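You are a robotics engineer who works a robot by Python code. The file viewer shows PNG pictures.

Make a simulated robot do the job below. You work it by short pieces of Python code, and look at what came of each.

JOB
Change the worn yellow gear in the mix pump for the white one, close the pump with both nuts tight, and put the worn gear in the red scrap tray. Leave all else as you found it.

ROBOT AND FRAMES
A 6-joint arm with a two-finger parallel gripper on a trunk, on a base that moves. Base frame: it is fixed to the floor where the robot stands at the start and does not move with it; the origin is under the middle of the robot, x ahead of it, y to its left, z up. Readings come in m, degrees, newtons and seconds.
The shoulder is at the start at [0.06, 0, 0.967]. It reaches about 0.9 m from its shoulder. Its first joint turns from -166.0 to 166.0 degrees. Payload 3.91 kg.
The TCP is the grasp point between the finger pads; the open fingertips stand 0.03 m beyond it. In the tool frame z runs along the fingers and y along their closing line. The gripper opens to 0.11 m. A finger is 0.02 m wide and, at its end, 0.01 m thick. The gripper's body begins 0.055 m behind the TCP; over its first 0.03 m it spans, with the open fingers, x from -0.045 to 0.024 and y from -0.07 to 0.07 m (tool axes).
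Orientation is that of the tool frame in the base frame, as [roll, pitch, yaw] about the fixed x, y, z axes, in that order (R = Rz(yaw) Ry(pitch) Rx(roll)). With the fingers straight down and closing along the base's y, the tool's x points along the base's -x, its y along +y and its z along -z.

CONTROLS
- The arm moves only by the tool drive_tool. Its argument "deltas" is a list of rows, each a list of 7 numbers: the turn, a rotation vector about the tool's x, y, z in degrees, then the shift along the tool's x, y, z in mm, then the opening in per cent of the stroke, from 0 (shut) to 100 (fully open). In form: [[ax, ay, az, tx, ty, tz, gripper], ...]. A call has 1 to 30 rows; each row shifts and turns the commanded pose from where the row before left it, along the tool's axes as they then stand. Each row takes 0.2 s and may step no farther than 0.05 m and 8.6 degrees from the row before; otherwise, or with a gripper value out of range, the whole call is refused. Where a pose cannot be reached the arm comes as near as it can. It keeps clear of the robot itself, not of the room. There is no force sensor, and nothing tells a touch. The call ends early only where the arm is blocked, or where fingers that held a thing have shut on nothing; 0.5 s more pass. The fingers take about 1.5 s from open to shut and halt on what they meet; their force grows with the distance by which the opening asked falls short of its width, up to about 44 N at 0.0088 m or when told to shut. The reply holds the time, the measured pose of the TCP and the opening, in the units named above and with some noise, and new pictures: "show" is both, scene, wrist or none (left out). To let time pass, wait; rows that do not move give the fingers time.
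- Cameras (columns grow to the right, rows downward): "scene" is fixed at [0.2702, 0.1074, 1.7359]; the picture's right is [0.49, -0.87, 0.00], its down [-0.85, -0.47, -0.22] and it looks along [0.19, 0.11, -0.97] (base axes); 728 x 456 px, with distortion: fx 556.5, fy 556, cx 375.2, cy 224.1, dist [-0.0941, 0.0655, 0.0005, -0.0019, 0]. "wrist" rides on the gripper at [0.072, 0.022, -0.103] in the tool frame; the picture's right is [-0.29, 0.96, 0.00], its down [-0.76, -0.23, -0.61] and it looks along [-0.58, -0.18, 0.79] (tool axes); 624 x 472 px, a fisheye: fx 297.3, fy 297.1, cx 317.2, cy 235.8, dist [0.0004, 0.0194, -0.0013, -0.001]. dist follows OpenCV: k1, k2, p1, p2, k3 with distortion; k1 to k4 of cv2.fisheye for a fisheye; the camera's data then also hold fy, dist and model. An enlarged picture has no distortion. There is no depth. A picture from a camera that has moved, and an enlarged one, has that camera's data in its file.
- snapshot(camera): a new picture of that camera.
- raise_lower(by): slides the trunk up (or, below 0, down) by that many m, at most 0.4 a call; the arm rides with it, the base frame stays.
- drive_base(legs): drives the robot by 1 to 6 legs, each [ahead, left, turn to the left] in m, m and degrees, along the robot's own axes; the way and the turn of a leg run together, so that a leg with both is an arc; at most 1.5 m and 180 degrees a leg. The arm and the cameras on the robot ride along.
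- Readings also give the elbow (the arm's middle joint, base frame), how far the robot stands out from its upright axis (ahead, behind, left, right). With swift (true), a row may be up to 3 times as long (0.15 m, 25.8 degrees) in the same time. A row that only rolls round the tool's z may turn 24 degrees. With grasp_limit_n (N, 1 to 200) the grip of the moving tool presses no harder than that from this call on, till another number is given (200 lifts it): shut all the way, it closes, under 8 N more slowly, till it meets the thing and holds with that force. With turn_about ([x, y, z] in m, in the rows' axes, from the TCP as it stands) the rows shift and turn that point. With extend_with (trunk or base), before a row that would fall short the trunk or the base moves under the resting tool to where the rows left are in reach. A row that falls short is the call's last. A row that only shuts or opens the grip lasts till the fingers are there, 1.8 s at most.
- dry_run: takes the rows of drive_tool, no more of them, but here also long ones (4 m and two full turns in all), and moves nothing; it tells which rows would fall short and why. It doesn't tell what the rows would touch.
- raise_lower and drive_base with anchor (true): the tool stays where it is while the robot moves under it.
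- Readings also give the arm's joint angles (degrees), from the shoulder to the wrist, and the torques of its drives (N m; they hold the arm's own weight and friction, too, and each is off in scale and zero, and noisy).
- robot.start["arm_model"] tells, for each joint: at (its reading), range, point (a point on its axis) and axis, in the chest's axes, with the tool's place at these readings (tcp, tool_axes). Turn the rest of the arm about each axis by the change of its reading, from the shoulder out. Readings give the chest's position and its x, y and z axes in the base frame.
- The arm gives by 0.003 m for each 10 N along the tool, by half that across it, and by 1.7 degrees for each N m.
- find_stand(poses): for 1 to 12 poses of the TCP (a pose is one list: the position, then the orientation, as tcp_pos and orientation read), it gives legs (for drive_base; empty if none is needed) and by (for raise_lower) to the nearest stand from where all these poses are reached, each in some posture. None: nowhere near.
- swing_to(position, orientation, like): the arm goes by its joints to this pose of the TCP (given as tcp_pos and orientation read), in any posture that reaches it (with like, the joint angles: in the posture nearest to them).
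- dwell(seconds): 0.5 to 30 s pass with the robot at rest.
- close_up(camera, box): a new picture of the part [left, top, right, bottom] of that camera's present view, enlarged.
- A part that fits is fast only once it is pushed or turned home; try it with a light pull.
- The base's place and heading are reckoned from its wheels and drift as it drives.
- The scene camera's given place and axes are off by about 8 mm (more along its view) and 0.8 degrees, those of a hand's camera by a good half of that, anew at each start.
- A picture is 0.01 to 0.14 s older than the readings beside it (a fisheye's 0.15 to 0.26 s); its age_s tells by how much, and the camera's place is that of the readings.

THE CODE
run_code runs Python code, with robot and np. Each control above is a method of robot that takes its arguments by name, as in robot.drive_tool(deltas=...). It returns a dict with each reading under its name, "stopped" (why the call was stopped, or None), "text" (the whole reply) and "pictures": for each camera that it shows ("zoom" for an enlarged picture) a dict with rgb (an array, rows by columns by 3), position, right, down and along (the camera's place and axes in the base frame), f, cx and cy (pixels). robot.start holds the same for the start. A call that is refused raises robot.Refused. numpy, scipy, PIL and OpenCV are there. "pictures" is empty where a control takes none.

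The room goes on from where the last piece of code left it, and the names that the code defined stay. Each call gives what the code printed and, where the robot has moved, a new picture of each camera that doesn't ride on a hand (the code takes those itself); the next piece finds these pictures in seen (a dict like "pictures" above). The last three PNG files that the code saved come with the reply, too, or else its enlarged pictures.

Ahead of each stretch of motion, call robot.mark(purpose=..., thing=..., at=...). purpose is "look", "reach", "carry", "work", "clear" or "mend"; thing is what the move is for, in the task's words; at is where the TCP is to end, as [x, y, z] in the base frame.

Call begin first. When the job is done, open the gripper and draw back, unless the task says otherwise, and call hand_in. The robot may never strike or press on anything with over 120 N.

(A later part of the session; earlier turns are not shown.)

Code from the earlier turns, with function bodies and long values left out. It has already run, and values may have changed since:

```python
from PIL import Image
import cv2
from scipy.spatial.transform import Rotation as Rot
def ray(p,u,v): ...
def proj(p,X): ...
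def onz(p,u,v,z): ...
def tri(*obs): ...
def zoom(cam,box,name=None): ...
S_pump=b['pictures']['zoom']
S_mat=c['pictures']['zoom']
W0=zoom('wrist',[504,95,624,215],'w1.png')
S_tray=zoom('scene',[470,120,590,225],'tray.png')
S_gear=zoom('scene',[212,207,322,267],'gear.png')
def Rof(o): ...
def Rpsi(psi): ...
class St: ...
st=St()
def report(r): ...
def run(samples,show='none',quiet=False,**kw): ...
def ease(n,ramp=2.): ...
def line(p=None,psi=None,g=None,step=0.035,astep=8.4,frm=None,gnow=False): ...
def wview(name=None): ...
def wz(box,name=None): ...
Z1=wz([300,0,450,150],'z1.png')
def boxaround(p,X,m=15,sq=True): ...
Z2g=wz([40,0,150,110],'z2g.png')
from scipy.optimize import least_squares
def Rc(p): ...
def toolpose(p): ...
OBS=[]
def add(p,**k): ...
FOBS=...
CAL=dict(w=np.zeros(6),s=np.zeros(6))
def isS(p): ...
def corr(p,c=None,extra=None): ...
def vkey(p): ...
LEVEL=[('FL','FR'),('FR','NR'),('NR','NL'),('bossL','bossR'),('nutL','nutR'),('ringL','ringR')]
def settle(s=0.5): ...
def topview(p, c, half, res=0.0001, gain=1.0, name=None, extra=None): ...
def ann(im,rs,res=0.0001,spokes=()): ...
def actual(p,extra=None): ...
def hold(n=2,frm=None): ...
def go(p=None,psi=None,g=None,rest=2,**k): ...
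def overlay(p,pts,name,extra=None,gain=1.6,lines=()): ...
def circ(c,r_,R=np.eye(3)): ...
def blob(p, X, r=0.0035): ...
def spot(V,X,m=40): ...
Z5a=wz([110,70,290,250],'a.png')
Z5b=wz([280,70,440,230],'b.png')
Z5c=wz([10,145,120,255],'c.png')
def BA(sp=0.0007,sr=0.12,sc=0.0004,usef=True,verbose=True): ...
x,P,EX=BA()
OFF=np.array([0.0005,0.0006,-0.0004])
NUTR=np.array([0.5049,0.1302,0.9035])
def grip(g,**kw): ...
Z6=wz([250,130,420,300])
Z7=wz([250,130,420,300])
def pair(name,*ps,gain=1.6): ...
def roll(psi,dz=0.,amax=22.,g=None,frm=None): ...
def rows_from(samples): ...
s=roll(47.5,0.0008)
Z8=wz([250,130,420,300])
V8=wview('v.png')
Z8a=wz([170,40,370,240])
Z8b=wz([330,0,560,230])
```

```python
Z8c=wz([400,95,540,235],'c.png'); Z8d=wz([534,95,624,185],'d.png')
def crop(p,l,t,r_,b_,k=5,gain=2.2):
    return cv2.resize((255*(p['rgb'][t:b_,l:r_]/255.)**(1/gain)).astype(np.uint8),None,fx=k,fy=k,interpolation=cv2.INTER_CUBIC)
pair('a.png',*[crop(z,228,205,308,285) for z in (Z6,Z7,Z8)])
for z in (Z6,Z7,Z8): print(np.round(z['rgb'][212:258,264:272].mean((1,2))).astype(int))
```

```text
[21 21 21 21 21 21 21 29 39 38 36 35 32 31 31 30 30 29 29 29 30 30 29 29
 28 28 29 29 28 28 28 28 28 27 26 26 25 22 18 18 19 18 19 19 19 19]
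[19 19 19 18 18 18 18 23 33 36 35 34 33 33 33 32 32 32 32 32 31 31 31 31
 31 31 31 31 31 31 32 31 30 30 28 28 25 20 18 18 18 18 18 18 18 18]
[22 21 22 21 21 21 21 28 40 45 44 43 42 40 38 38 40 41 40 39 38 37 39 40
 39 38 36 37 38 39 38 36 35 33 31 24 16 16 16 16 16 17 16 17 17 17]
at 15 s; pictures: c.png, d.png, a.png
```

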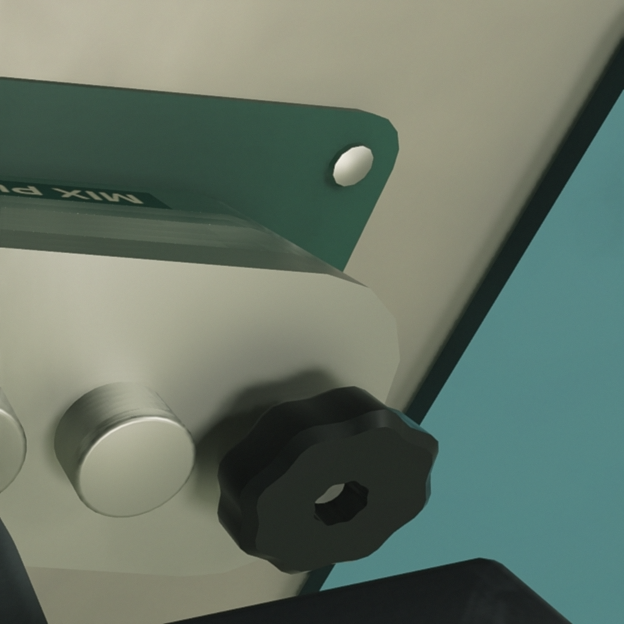

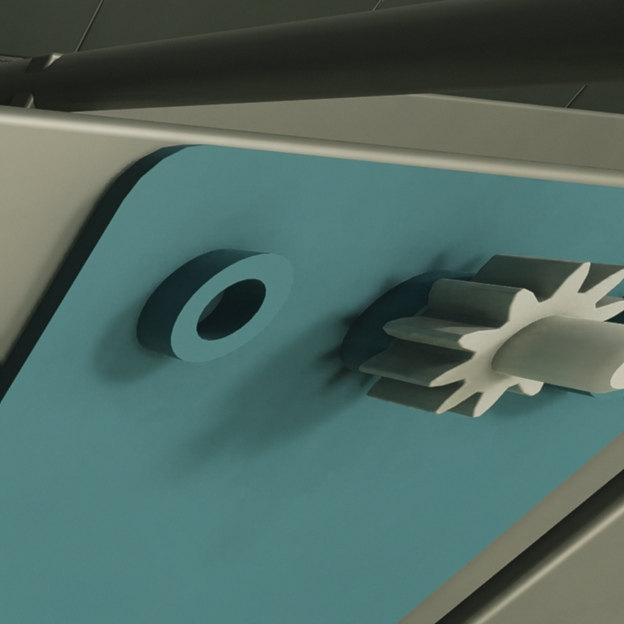

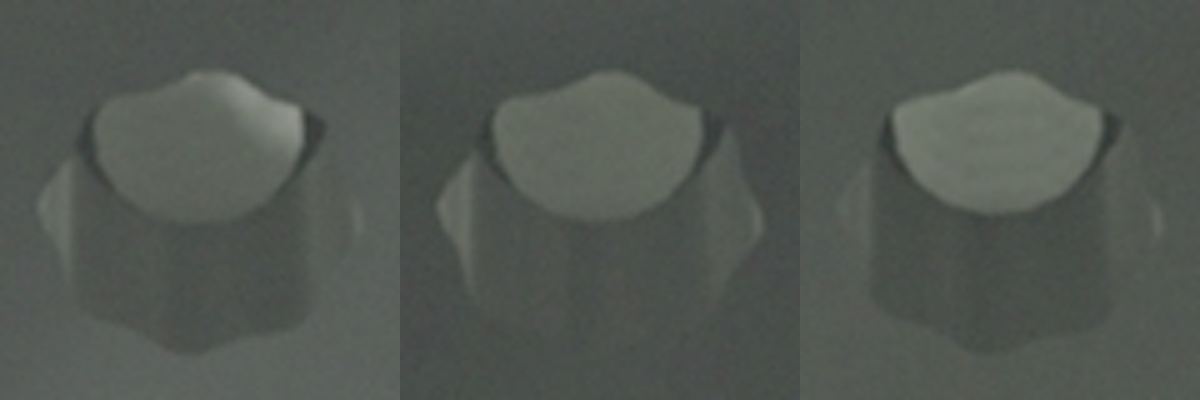

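```python
for z in (Z8,Z8a,Z8b,Z8c,Z8d): z['free']=False
add(Z8a,NR=tuple(blob(Z8a,P['NR'])+0.4)); add(Z8c,NL=tuple(blob(Z8c,P['NL'])+0.4),bossL=(135,467),nutL=(342,503)); add(Z8d,ringR=(231,310))
x,P,EX=BA(); CAL['w']=x[:6].copy();CAL['s']=x[6:12].copy()
s=roll(182.5,0.002); run(s+[s[-1]]*2)
Z9=wz([250,130,420,300]); V9=wview('v.png')
print(actual(Z9)[0])
pair('a.png',*[crop(z,228,205,308,285) for z in (Z6,Z8,Z9)]); pair('b.png',Z9)
for z in (Z9,): print(np.round(z['rgb'][212:258,264:272].mean((1,2))).astype(int))
```

```text
cost 36.56692197217008 n 120
w [-2.5656  3.2237  3.0358] [ 0.0494 -0.3615 -0.1764] sd [0.2188 0.4482 0.7901] [0.0977 0.0771 0.0668]
s [ 3.0403  8.8609 16.6522] [0.1805 0.0539 0.1949] fing [-0.3064  0.7621 -0.0619] off [ 0.5743  0.6358 -0.3974]
FL [0.4862 0.2592 0.8257] [0.45 0.56 0.9 ]
FR [0.5526 0.1244 0.8257] [0.4  0.39 0.9 ]
NL [0.4143 0.2238 0.8257] [0.46 0.54 0.9 ]
NR [0.4806 0.0892 0.8257] [0.39 0.39 0.9 ]
bossL [0.4767 0.1879 0.8964] [0.36 0.39 0.83]
bossR [0.4901 0.1606 0.8964] [0.36 0.37 0.83]
gtop [0.3383 0.3465 0.8717] [0.7  0.83 0.93]
nutL [0.4616 0.2182 0.9038] [0.39 0.44 0.83]
nutR [0.5049 0.13   0.9038] [0.35 0.36 0.83]
ringL [0.3117 0.4008 0.8367] [0.81 1.04 0.97]
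ringR [0.3651 0.2927 0.8367] [0.59 0.7  0.97]
big []
[ 0.14 -0.35  0.56 -0.04  0.01 -0.08] act [ 0.3517 -0.1851  1.044 ] cmd-act [ 0.51  0.64 -0.26] rot [-0.04  0.01 -0.08]
[ 0.45 -0.24  0.64 -0.01 -0.04 -0.  ] act [0.4643 0.0996 1.0304] cmd-act [ 0.73  0.44 -0.39] rot [-0.12 -0.    0.26]
[ 0.01  0.51  0.01  0.07 -0.04  0.08] act [0.4968 0.1322 1.    ] cmd-act [ 0.23 -0.25 -0.  ] rot [-0.19 -0.06 -0.04]
[ 0.09 -0.03 -0.68 -0.06  0.04  0.01] act [0.504  0.1356 0.9686] cmd-act [ 0.98  1.37 -0.62] rot [-0.1  -0.11  0.16]
[-0.82 -0.1   0.14 -0.   -0.    0.02] act [0.5054 0.1304 0.9281] cmd-act [ 0.45  1.01 -0.73] rot [-0.26  0.18  0.2 ]
[ 0.2   0.31 -0.66  0.02 -0.02 -0.09] act [0.5051 0.1301 0.9287] cmd-act [ 0.27  0.7  -0.52] rot [0.18 0.04 0.12]
t 17.1 tcp [0.5068, 0.1312, 0.9295] err mm [ 1.4  0.4 -0.7] rot err [-0.1  0.1  0.5] w 0.0291 j [-16.3, 31.6, 0.0, 81.0, 0.0, 67.5, -166.6] tq [1.01, -16.13, -0.07, -7.47, -0.58, 0.05, -0.05] 
[0.5048 0.1302 0.9284]
[40 40 41 40 41 41 41 39 33 28 26 25 25 25 24 24 25 25 24 24 23 24 25 25
 24 24 24 24 24 25 24 23 23 21 17 17 17 17 17 17 18 18 18 18 18 18]
at 17 s; pictures: scene, v.png, a.png, b.png
```

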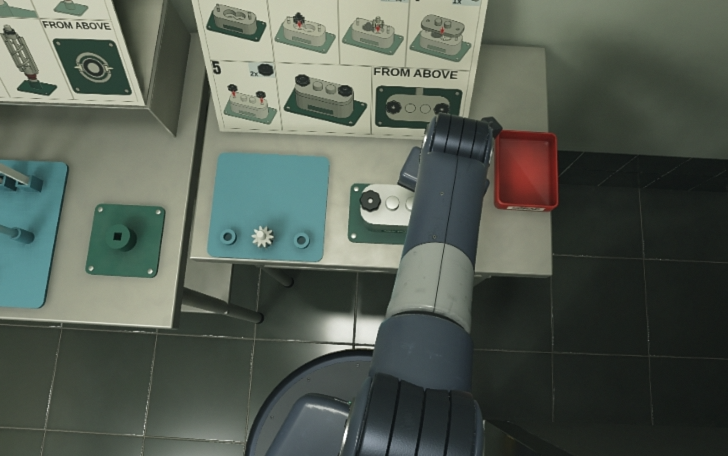

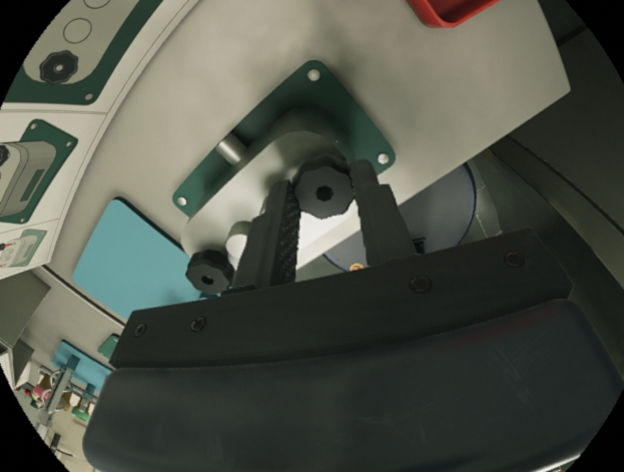

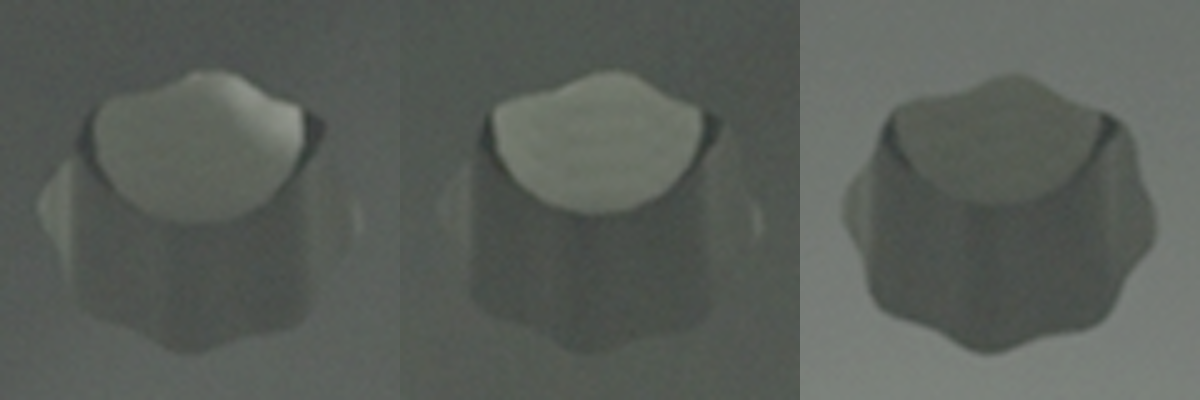

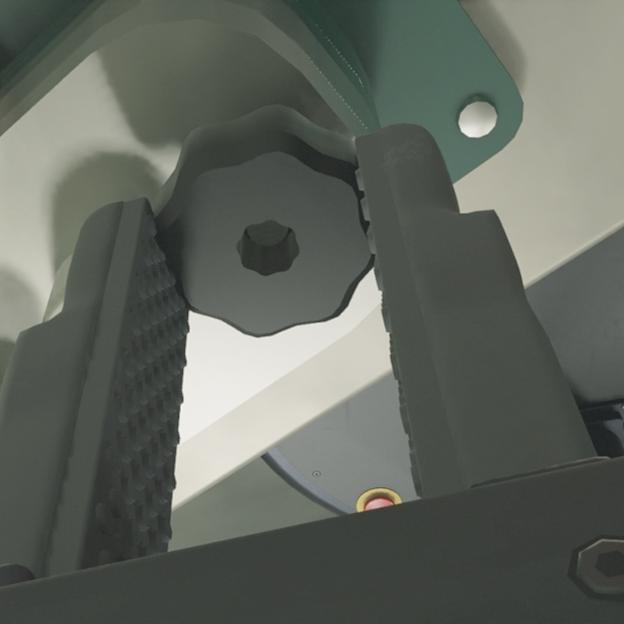

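```python
def regrip(c,z,psi,g=37):
    p=np.array([c[0],c[1],z])+OFF
    s=[(p,st.psi,25),(p,st.psi,g)]
    s+=roll(psi,0,amax=24,frm=s[-1]); s+=[s[-1],(p,psi,0)]
    return s
def studedge(z): return np.round(z['rgb'][205:258,264:272].mean((1,2))).astype(int)
s=regrip(NUTR,0.9282,-132.5); run(s)
Z10=wz([250,130,420,300])
s=roll(182.5,0.003); run(s+[s[-1]]*2)
Z11=wz([250,130,420,300])
print(actual(Z10)[0],actual(Z11)[0]); print(studedge(Z10),studedge(Z11))
pair('a.png',*[crop(z,228,205,308,285) for z in (Z9,Z10,Z11)]); pair('b.png',Z10,Z11)
```

```text
t 21.8 tcp [0.5068, 0.1312, 0.9286] err mm [1.4 0.4 0.8] rot err [ 0.22 -0.06  0.1 ] w 0.0289 j [-16.2, 31.6, 0.0, 81.2, 0.2, 67.1, 148.6] tq [1.49, -15.07, -0.14, -6.6, -0.53, 0.04, 0.02] 
t 25.8 tcp [0.506, 0.1302, 0.9301] err mm [ 0.6 -0.6 -0.7] rot err [ 0.2  -0.09  0.1 ] w 0.029 j [-16.3, 31.5, 0.0, 81.3, 0.1, 67.1, -166.4] tq [1.01, -16.33, 0.03, -7.57, -0.6, 0.01, -0.03] 
[0.5054 0.1314 0.9288] [0.5048 0.1306 0.9302]
[20 20 20 20 20 20 20 20 20 20 20 20 20 20 20 20 20 20 23 25 26 25 24 23
 22 22 23 24 23 23 21 21 23 23 23 22 21 21 22 23 22 21 21 20 19 17 17 17
 17 17 17 18 18] [38 38 39 39 38 39 39 39 39 39 39 40 40 40 40 40 41 41 36 27 22 21 21 21
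 21 20 20 21 21 20 20 20 20 21 21 20 20 20 20 20 20 17 16 17 17 17 17 17
 17 17 17 18 18]
at 26 s; pictures: scene, a.png, b.png
```

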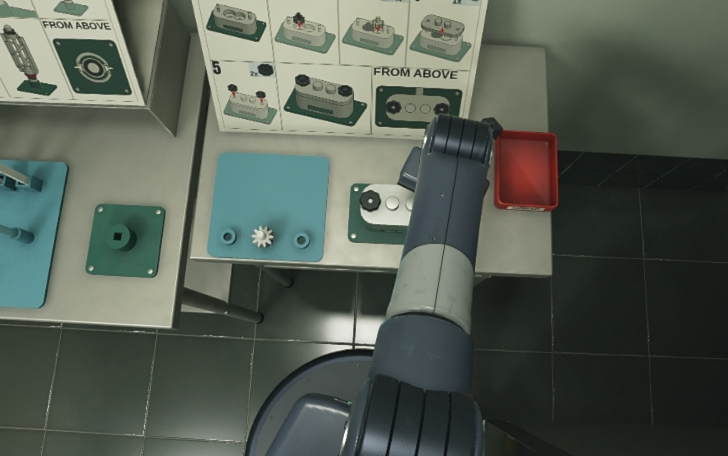

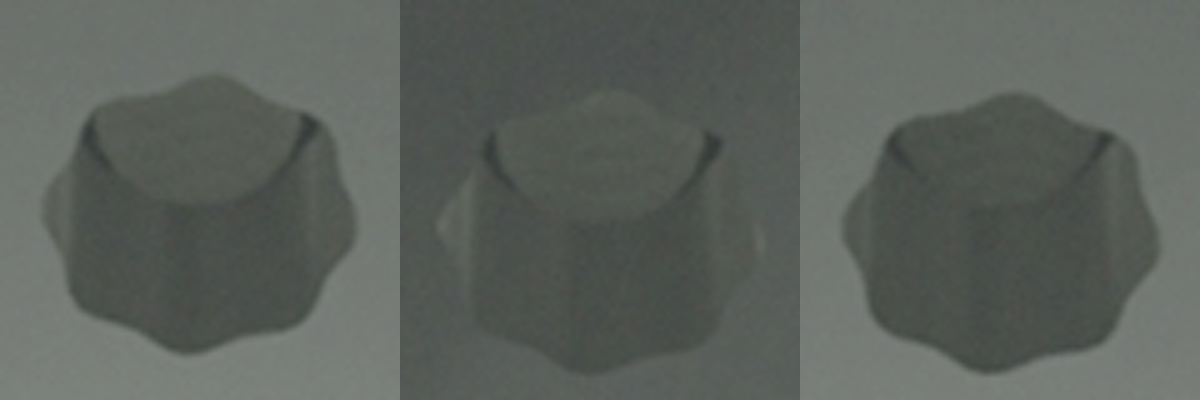

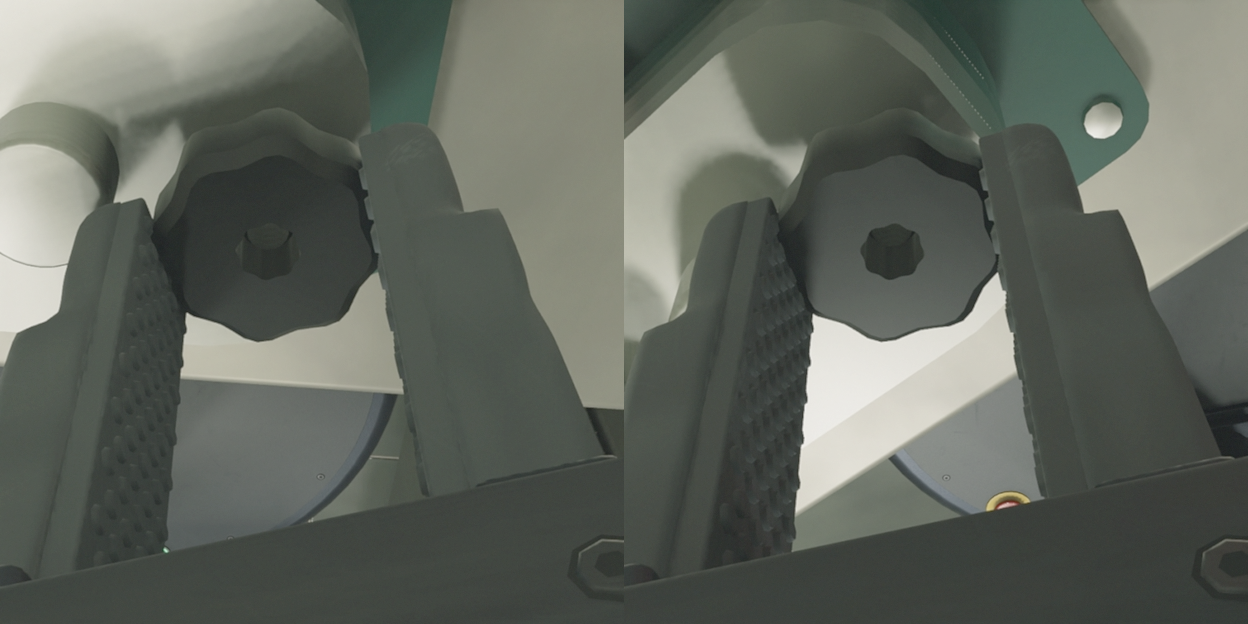

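```python
s=regrip(NUTR,0.9282,-132.5); run(s)
Z12=wz([250,130,420,300])
s=roll(182.5,0.0035); run(s+[s[-1]]*1)
Z13=wz([250,130,420,300])
print(actual(Z12)[0],actual(Z13)[0]); print(studedge(Z12),studedge(Z13))
pair('a.png',*[crop(z,228,210,308,290) for z in (Z11,Z12,Z13)]); pair('b.png',Z12,Z13)
```

```text
t 30.5 tcp [0.5053, 0.1313, 0.9285] err mm [-0.1  0.5  0.7] rot err [-0.01  0.28  0.1 ] w 0.029 j [-16.3, 31.6, 0.0, 81.2, 0.1, 67.2, 148.7] tq [-0.2, -14.57, 0.0, -6.6, -0.02, 0.02, -0.06] 
t 34.3 tcp [0.5051, 0.1298, 0.9295] err mm [-0.3 -1.  -1.8] rot err [0.19 0.21 0.4 ] w 0.029 j [-16.2, 31.6, 0.0, 81.1, 0.3, 67.5, -166.8] tq [1.29, -17.75, -0.08, -8.42, -0.49, -0.14, -0.06] 
[0.5055 0.1312 0.9273] [0.5052 0.131  0.9304]
[18 18 18 18 18 18 18 18 18 18 19 19 18 18 18 19 19 19 19 19 20 19 18 17
 17 16 16 17 17 17 17 16 16 16 16 17 16 16 16 16 16 16 15 16 15 15 16 16
 16 16 16 16 16] [46 46 47 46 47 47 46 46 47 47 47 48 47 47 47 48 48 47 48 44 30 22 20 21
 21 21 21 20 21 21 21 21 21 21 20 21 21 21 21 20 20 21 21 21 21 21 22 21
 21 21 22 22 21]
at 34 s; pictures: scene, a.png, b.png
```

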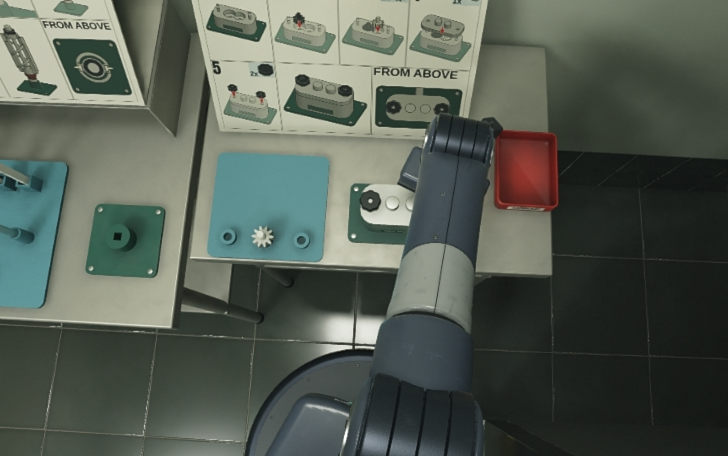

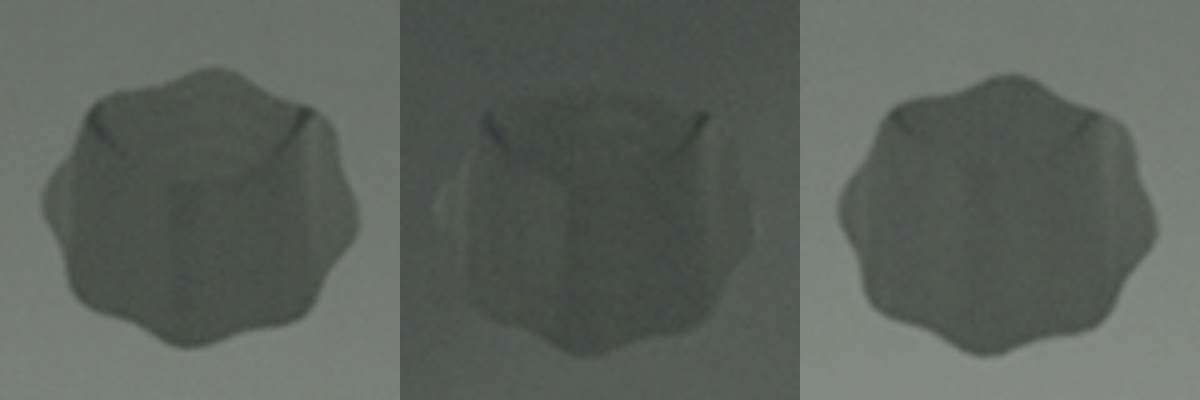

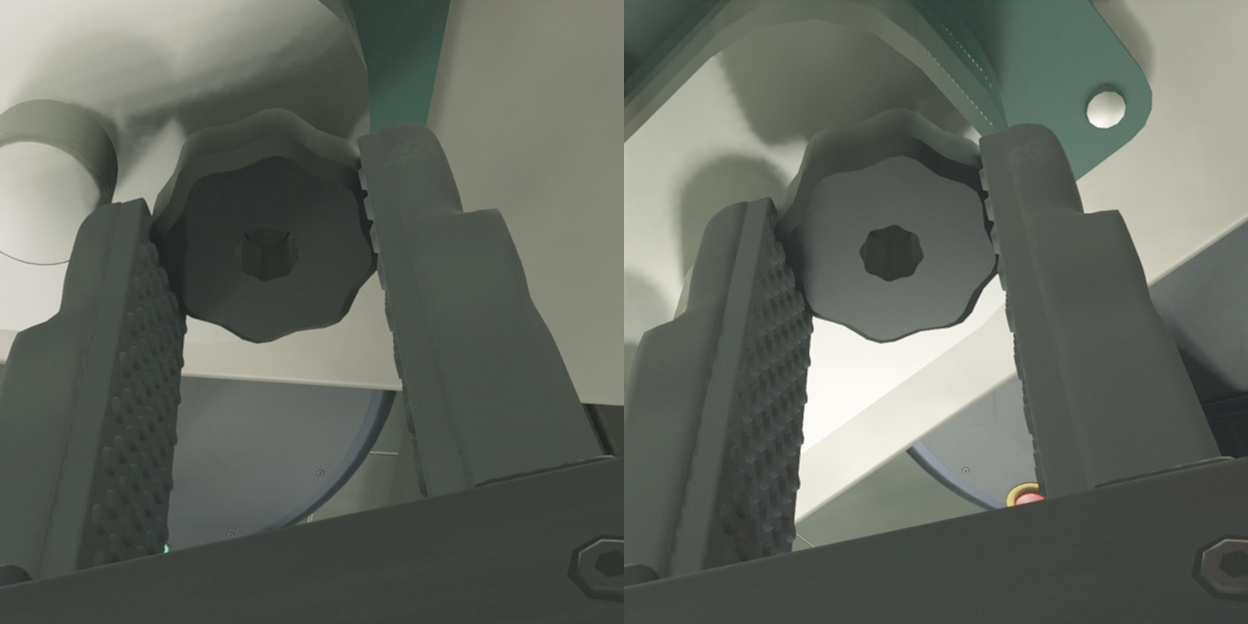

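```python
s=regrip(NUTR,0.9282,-132.5); run(s)
Z14=wz([250,130,420,300])
s=roll(182.5,0.0035); run(s+[s[-1]]*2)
Z15=wz([250,130,420,300])
print(actual(Z14)[0],actual(Z15)[0])
pair('a.png',*[crop(z,228,210,308,290,gain=3) for z in (Z13,Z14,Z15)]); pair('b.png',Z14,Z15)
```

```text
t 39.1 tcp [0.5049, 0.1314, 0.9287] err mm [-0.5  0.6  0.9] rot err [-0.01  0.14  0.2 ] w 0.029 j [-16.3, 31.8, 0.0, 81.1, 0.1, 67.3, 148.5] tq [0.98, -14.94, -0.23, -7.06, -0.54, -0.11, 0.03] 
t 43.0 tcp [0.5056, 0.131, 0.9297] err mm [ 0.2  0.2 -1.6] rot err [-0.01  0.2   0.5 ] w 0.029 j [-16.3, 31.6, 0.0, 81.0, 0.1, 67.4, -166.7] tq [1.19, -17.81, -0.04, -9.11, -0.49, -0.13, 0.05] 
[0.5067 0.1314 0.9289] [0.5063 0.1287 0.9289]
at 43 s; pictures: scene, a.png, b.png
```

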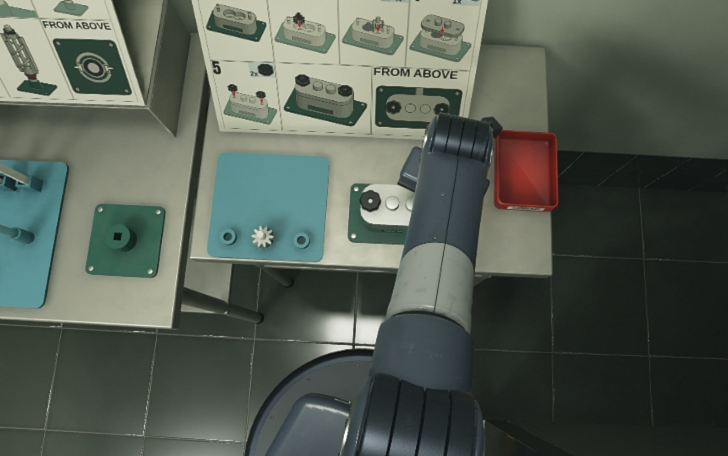

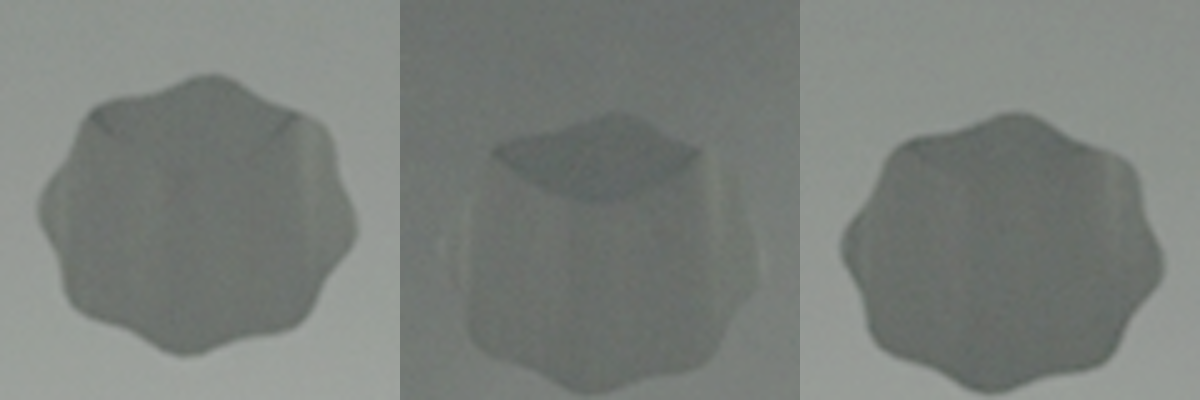

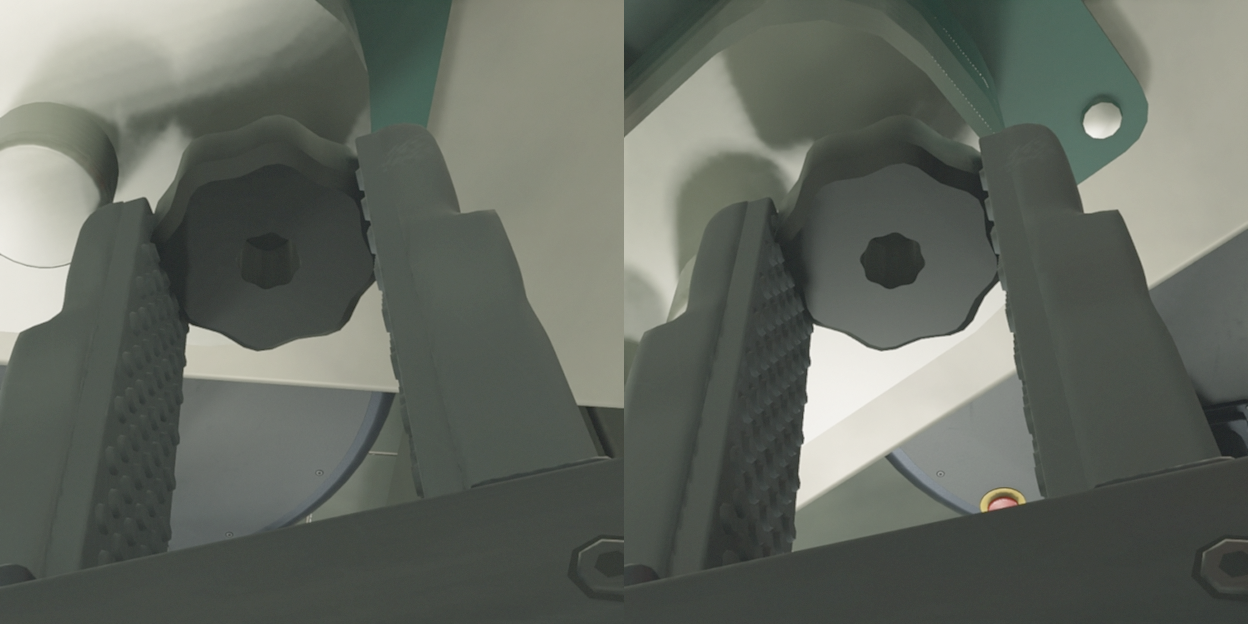

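```python
nR=4
def pull(r,base=(-14.7,-6.65)):
    tq=r['joint torques']; return (-(tq[1]-base[0])*0.46-(tq[3]-base[1])*0.30)/(0.46**2+0.30**2)
for k in range(2):
    rise=nR*0.0011
    s=regrip(NUTR,0.9282+max(0,rise-0.0044),-132.5); r0=run(s)
    Za=wz([250,130,420,300])
    s=roll(182.5,0.0035); r=run(s+[s[-1]]*1); nR+=1
    Zb=wz([250,130,420,300])
    print(nR,'pull',pull(r0),pull(r),'dz',r['tcp_pos'][2]-r0['tcp_pos'][2])
    if pull(r)<3.5: break
pair('a.png',*[crop(z,228,215,308,295,gain=3) for z in (Z15,Za,Zb)]); pair('b.png',Za,Zb)
```

```text
t 48.0 tcp [0.5058, 0.1307, 0.9292] err mm [ 0.4 -0.1  1.4] rot err [0.14 0.01 0.5 ] w 0.029 j [-16.1, 31.6, 0.0, 81.4, 0.2, 67.0, 148.2] tq [0.65, -15.08, 0.1, -7.59, -0.37, -0.55, 0.0] 
t 51.8 tcp [0.5049, 0.1303, 0.9321] err mm [-0.5 -0.5  0.8] rot err [-0.11  0.2   0.3 ] w 0.0289 j [-16.3, 31.5, 0.0, 80.9, 0.0, 67.8, -166.6] tq [0.29, -15.75, -0.09, -7.57, -0.53, -0.46, -0.08] 
5 pull 1.5145888594164465 2.516578249336871 dz 0.0029000000000000137
at 52 s; pictures: scene, a.png, b.png
```

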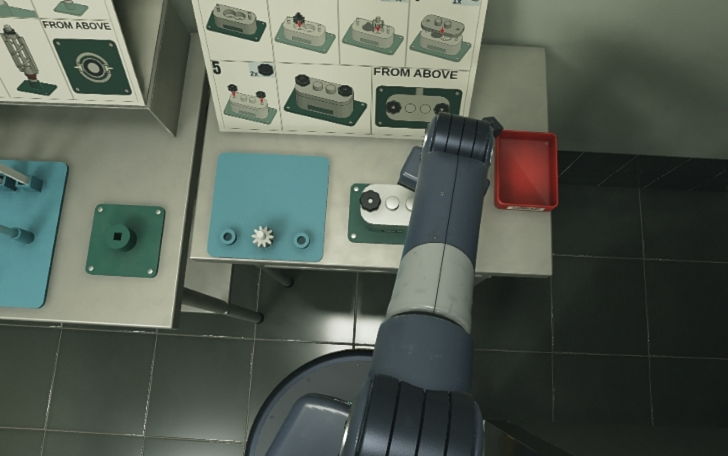

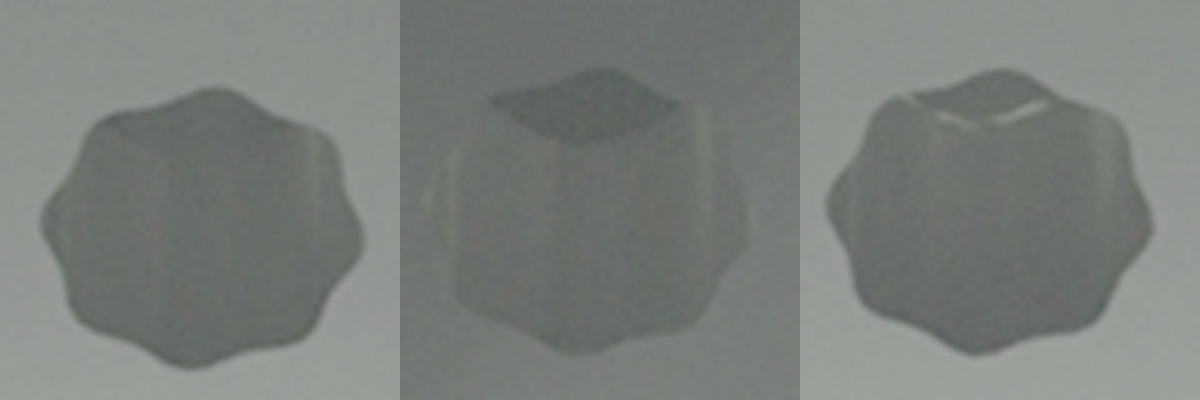

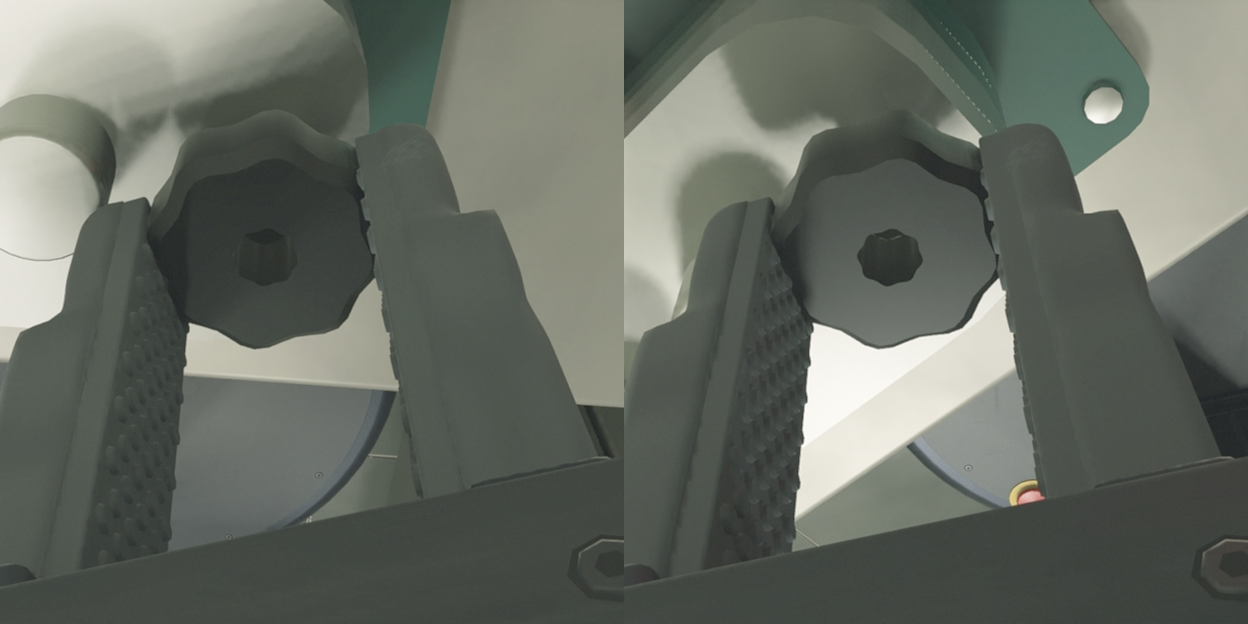

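```python
s=line(st.p+[0,0,0.003]); r=run(s+[s[-1]]*2); print(pull(r))
Zc=wz([250,130,420,300]); print(actual(Za)[0],actual(Zb)[0],actual(Zc)[0])
pair('a.png',*[crop(z,228,215,308,295,gain=3) for z in (Za,Zb,Zc)]); pair('b.png',Zb,Zc)
```

```text
t 52.4 tcp [0.5049, 0.1311, 0.9348] err mm [-0.5  0.3  0.5] rot err [-0.12  0.49  0.6 ] w 0.0289 j [-16.2, 31.5, 0.0, 80.4, 0.1, 68.6, -167.0] tq [0.72, -15.32, -0.08, -7.75, -0.5, -0.41, 0.0] 
2.0397877984084896
[0.5049 0.1297 0.9282] [0.5043 0.1301 0.9322] [0.5066 0.1293 0.9347]
at 52 s; pictures: scene, a.png, b.png
```

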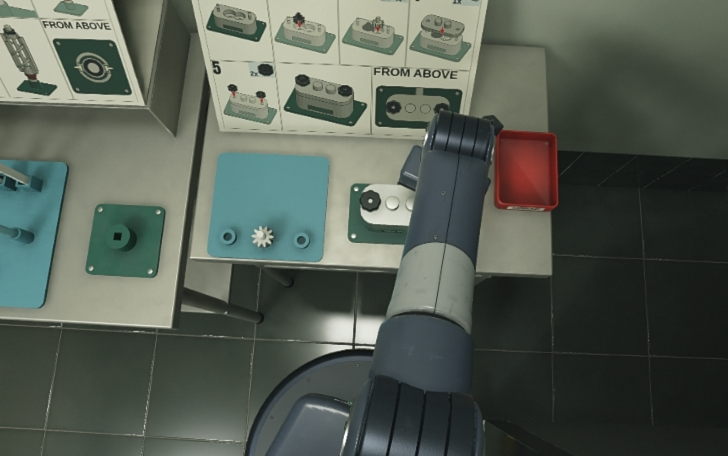

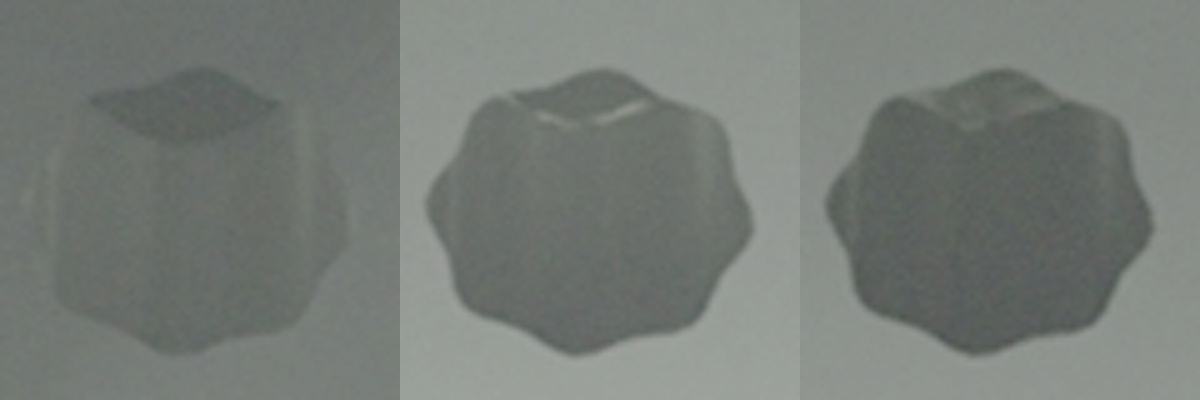

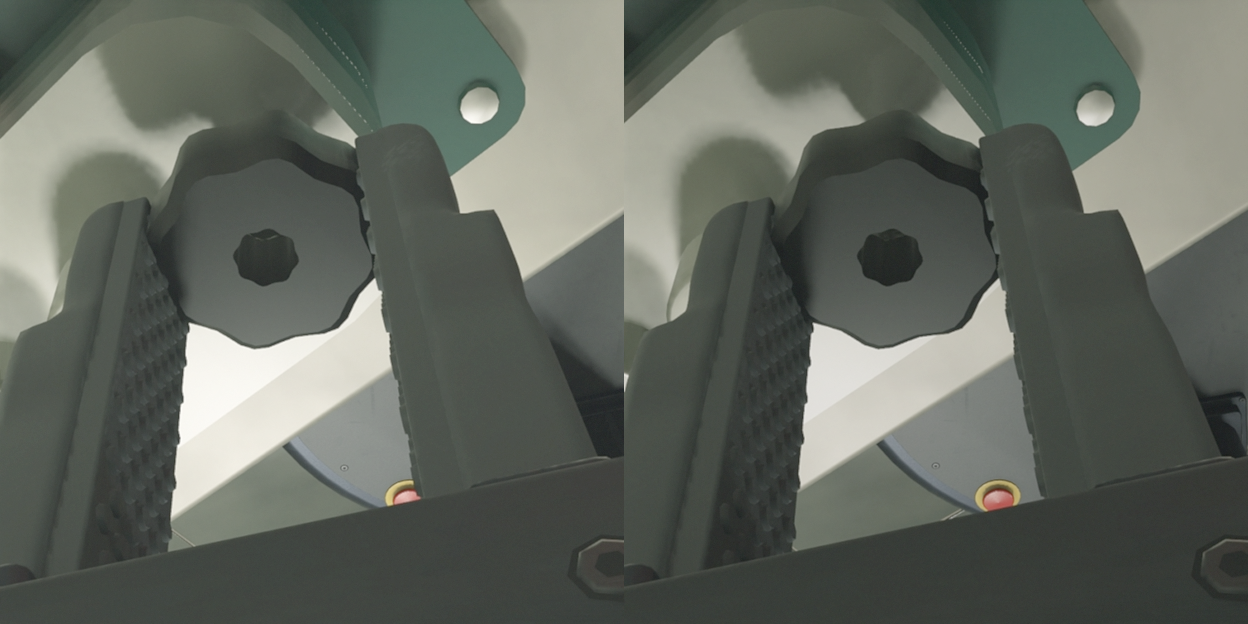

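```python
def C(p): return corr(p,extra=EX.get(vkey(p)) if not isS(p) else None)
d=P['FL']+P['NL']-P['FR']-P['NR']; U=d/np.linalg.norm(d); U[2]=0; Wd=np.array([U[1],-U[0],0]); PC=(P['FL']+P['NL']+P['FR']+P['NR'])/4; PC[2]=0
TH=np.degrees(np.arctan2(Wd[1],Wd[0])); print('PC',PC,'TH',TH)
def loc(X): X=np.array(X); return np.round(np.array([(X-PC)@U,(X-PC)@Wd,X[2]])*1000,1)
def glo(u,w_,z): return PC+U*u/1000+Wd*w_/1000+[0,0,z/1000]
for n in P: print(n,loc(P[n]))
# cover top edges: far edge in Z5a/Z5b, near edge in Z8c, both in scene
for z in (0.882,0.884,0.886,0.888):
    print(z,'far',[loc(onz(C(p),u,v,z))[1] for p,u,v in [(Z5a,400,239),(Z5b,70,231),(S_pump,450,106),(Z1,405,250)]],'near',[loc(onz(C(p),u,v,z))[1] for p,u,v in [(Z8c,150,259),(S_pump,400,303),(Z5a,400,515),(W0,230+680/3,250+225/3)]])
for z in (0.822,0.824,0.826,0.828,0.830):
    print(z,'mat near',[loc(onz(C(p),u,v,z))[1] for p,u,v in [(Z5c,500,406),(Z5a,80,528),(S_gear,500,377),(Z2g,490,558),(Z8d,400,165)]],'right',[loc(onz(C(p),u,v,z))[0] for p,u,v in [(Z5c,545,105),(Z8d,60,280),(S_mat,560,220),(Z2g,590,370)]])
print([loc(onz(C(S_mat),u,v,0.826)) for u,v in [(185,26),(573,42),(549,406),(144,388)]])
print('tray rim',[loc(onz(C(S_tray),u,v,0.86)) for u,v in [(226,45),(478,56),(484,378),(222,364)]])
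print('tray',loc(tri((C(S_tray),230,360),(C(V8),79,176))[0]), loc(tri((C(S_tray),342,383),(C(V8),126,163))[0]))
print('board',[loc(onz(C(robot.start['pictures']['scene']),u,v,0.82)) for u,v in [(219,131),(465,141)]])
```

```text
PC [0.4834 0.1742 0.    ] TH 26.22462965386571
FL [ 75.1  40.1 825.7]
FR [-75.2  40.1 825.7]
NL [ 75.1 -40.1 825.7]
NR [-75.  -40.1 825.7]
bossL [ 15.3   0.  896.4]
bossR [-15.1   0.  896.4]
gtop [218.8 -54.  871.7]
nutL [ 49.1  -0.1 903.8]
nutR [-49.   -0.3 903.8]
ringL [279.2 -53.9 836.7]
ringR [158.6 -53.8 836.7]
0.882 far [np.float64(31.5), np.float64(31.7), np.float64(32.3), np.float64(31.9)] near [np.float64(-31.8), np.float64(-31.6), np.float64(-32.5), np.float64(-26.6)]
0.884 far [np.float64(32.1), np.float64(32.2), np.float64(31.7), np.float64(31.3)] near [np.float64(-32.3), np.float64(-32.0), np.float64(-31.1), np.float64(-28.9)]
0.886 far [np.float64(32.6), np.float64(32.7), np.float64(31.1), np.float64(30.7)] near [np.float64(-32.8), np.float64(-32.5), np.float64(-29.7), np.float64(-31.2)]
0.888 far [np.float64(33.1), np.float64(33.3), np.float64(30.5), np.float64(30.1)] near [np.float64(-33.3), np.float64(-33.0), np.float64(-28.3), np.float64(-33.5)]
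0.822 mat near [np.float64(-89.2), np.float64(-89.0), np.float64(-85.0), np.float64(-84.8), np.float64(-86.1)] right [np.float64(126.5), np.float64(123.1), np.float64(123.8), np.float64(126.9)]
0.824 mat near [np.float64(-87.6), np.float64(-87.5), np.float64(-85.4), np.float64(-83.9), np.float64(-86.0)] right [np.float64(124.9), np.float64(121.3), np.float64(123.6), np.float64(126.0)]
0.826 mat near [np.float64(-86.1), np.float64(-86.0), np.float64(-85.7), np.float64(-82.9), np.float64(-85.8)] right [np.float64(123.3), np.float64(119.6), np.float64(123.4), np.float64(125.1)]
0.828 mat near [np.float64(-84.5), np.float64(-84.4), np.float64(-86.0), np.float64(-82.0), np.float64(-85.7)] right [np.float64(121.6), np.float64(117.9), np.float64(123.2), np.float64(124.2)]
0.83 mat near [np.float64(-83.0), np.float64(-82.9), np.float64(-86.3), np.float64(-81.0), np.float64(-85.5)] right [np.float64(120.0), np.float64(116.2), np.float64(123.0), np.float64(123.3)]
[array([314.1,  94.1, 826. ]), array([123.1,  94.8, 826. ]), array([122.5, -85.8, 826. ]), array([313.3, -86.2, 826. ])]
tray rim [array([-156.8,  143.8,  860. ]), array([-254.6,  143.8,  860. ]), array([-253.3,   14.3,  860. ]), array([-154.9,   15.1,  860. ])]
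tray [-139.5  -20.   953.3] [-206.6   17.3  834.8]
board [array([319.6, 135.4, 820. ]), array([-107.1,  136.6,  820. ])]
at 52 s; pictures: none, as the robot has not moved
```

```python
def path(wps,astep=8.4,width=2.0,frm=None,off=True):
    p0,s0,g0=frm if frm else (st.p,st.psi,st.g)
    K=[np.r_[p0,s0,g0]];T=[0.]
    for p,psi,g,v in wps:
        k=np.r_[K[-1][:3] if p is None else np.array(p,float)+(OFF if off else 0),K[-1][3] if psi is None else psi,K[-1][4] if g is None else g]
        T.append(T[-1]+max(np.linalg.norm(k[:3]-K[-1][:3])/v,abs(k[3]-K[-1][3])/astep,1e-3));K.append(k)
    K=np.array(K);T=np.array(T); n=int(np.ceil(T[-1]+width-0.3)); T=T*max(1,(n-width)/T[-1]); out=[]
    for i in range(1,n+1):
        tt=np.linspace(i-width,i,41); k=np.array([np.interp(tt,T,K[:,j]).mean() for j in range(5)])
        if i==n: k=K[-1]
        out.append((k[:3].copy(),float(k[3]),float(k[4])))
    return out
def move(wps,rest=2,**k):
    s=path(wps); return run(s+[s[-1]]*rest,**k)
def at(X,z): return np.array([X[0],X[1],z])
PARK_R=glo(272,-12,826.5); PARK_L=glo(160,-12,826.5)
NR_grip_img=Zc
robot.mark(purpose='carry',thing='right nut to the mat',at=list(at(PARK_R,0.8665)))
wps=[(at(NUTR,0.965),None,None,0.012),(glo(20,-3,978),140,None,0.04),(glo(240,-11,945),55,None,0.04),(at(PARK_R,0.895),TH,None,0.03),(at(PARK_R,0.8705),None,None,0.012)]
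s=path(wps); print(len(s),robot.dry_run(deltas=rows_from(s)[:30])['text'])
r=run(s+[s[-1]]*2)
Z16=wz([250,130,420,300]); V16=wview('v.png'); pair('a.png',Zc,Z16)
```

```text
25 every row is in reach
t 57.9 tcp [0.3505, 0.4121, 0.8703] err mm [-2.5 -1.4  0.2] rot err [-0.04  0.09  0.58] w 0.0289 j [-54.7, 41.6, 0.0, 76.2, 0.1, 62.3, 27.9] tq [-0.13, -17.6, 0.09, -6.23, -0.02, 0.14, -0.05]
at 58 s; pictures: scene, v.png, a.png
```

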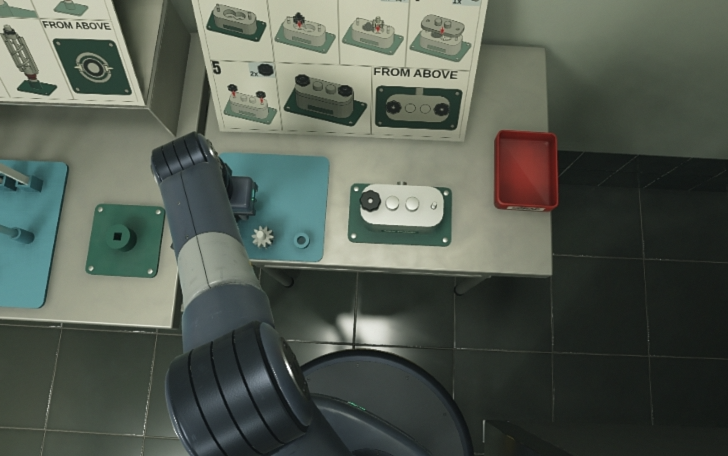

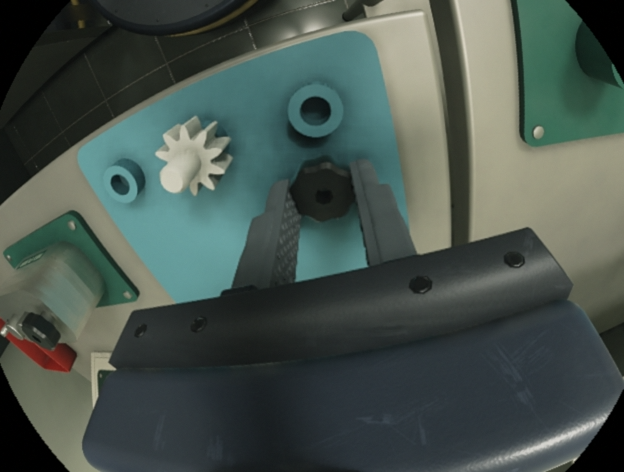

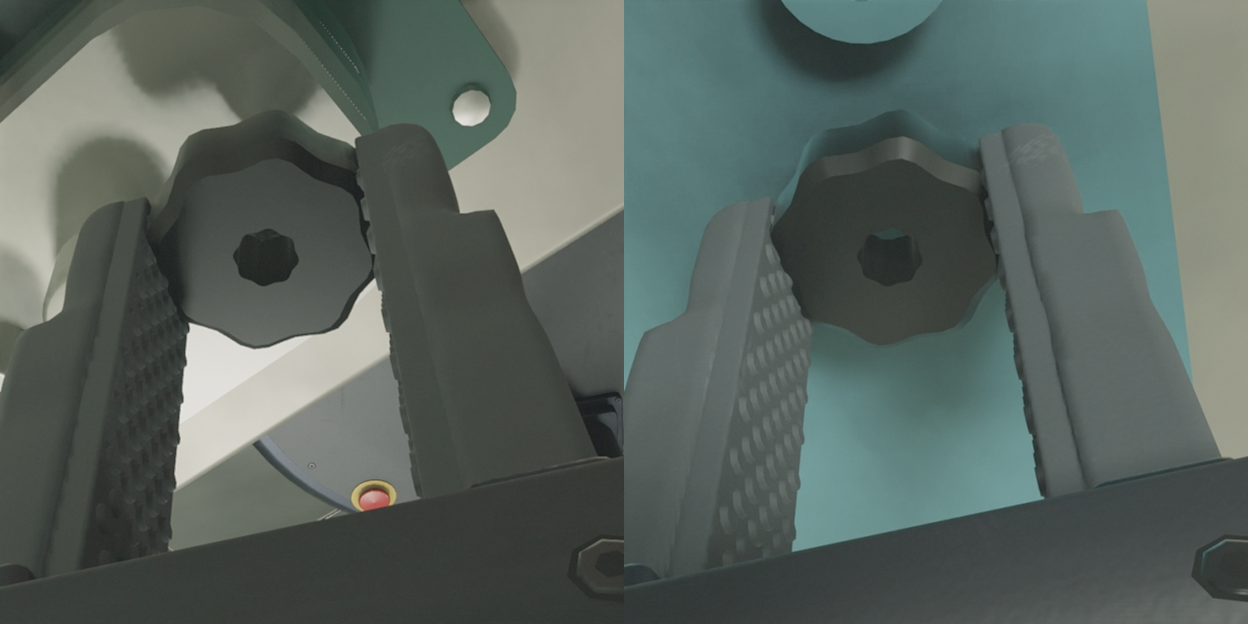

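```python
print(actual(Z16)[0],st.p)
Z16g=wz([140,100,250,210]); Z16r=wz([270,65,360,155]); Z16s=wz([80,135,170,225]); Z16p=wz([0,200,150,350])
pair('a.png',Z16g,Z16r,gain=1); pair('b.png',Z16s,Z16p,gain=1)
S2=zoom('scene',[395,175,465,235],'c.png')
```

```text
[0.3494 0.4102 0.8695] [0.353  0.4135 0.8701]
at 58 s; pictures: a.png, b.png, c.png
```

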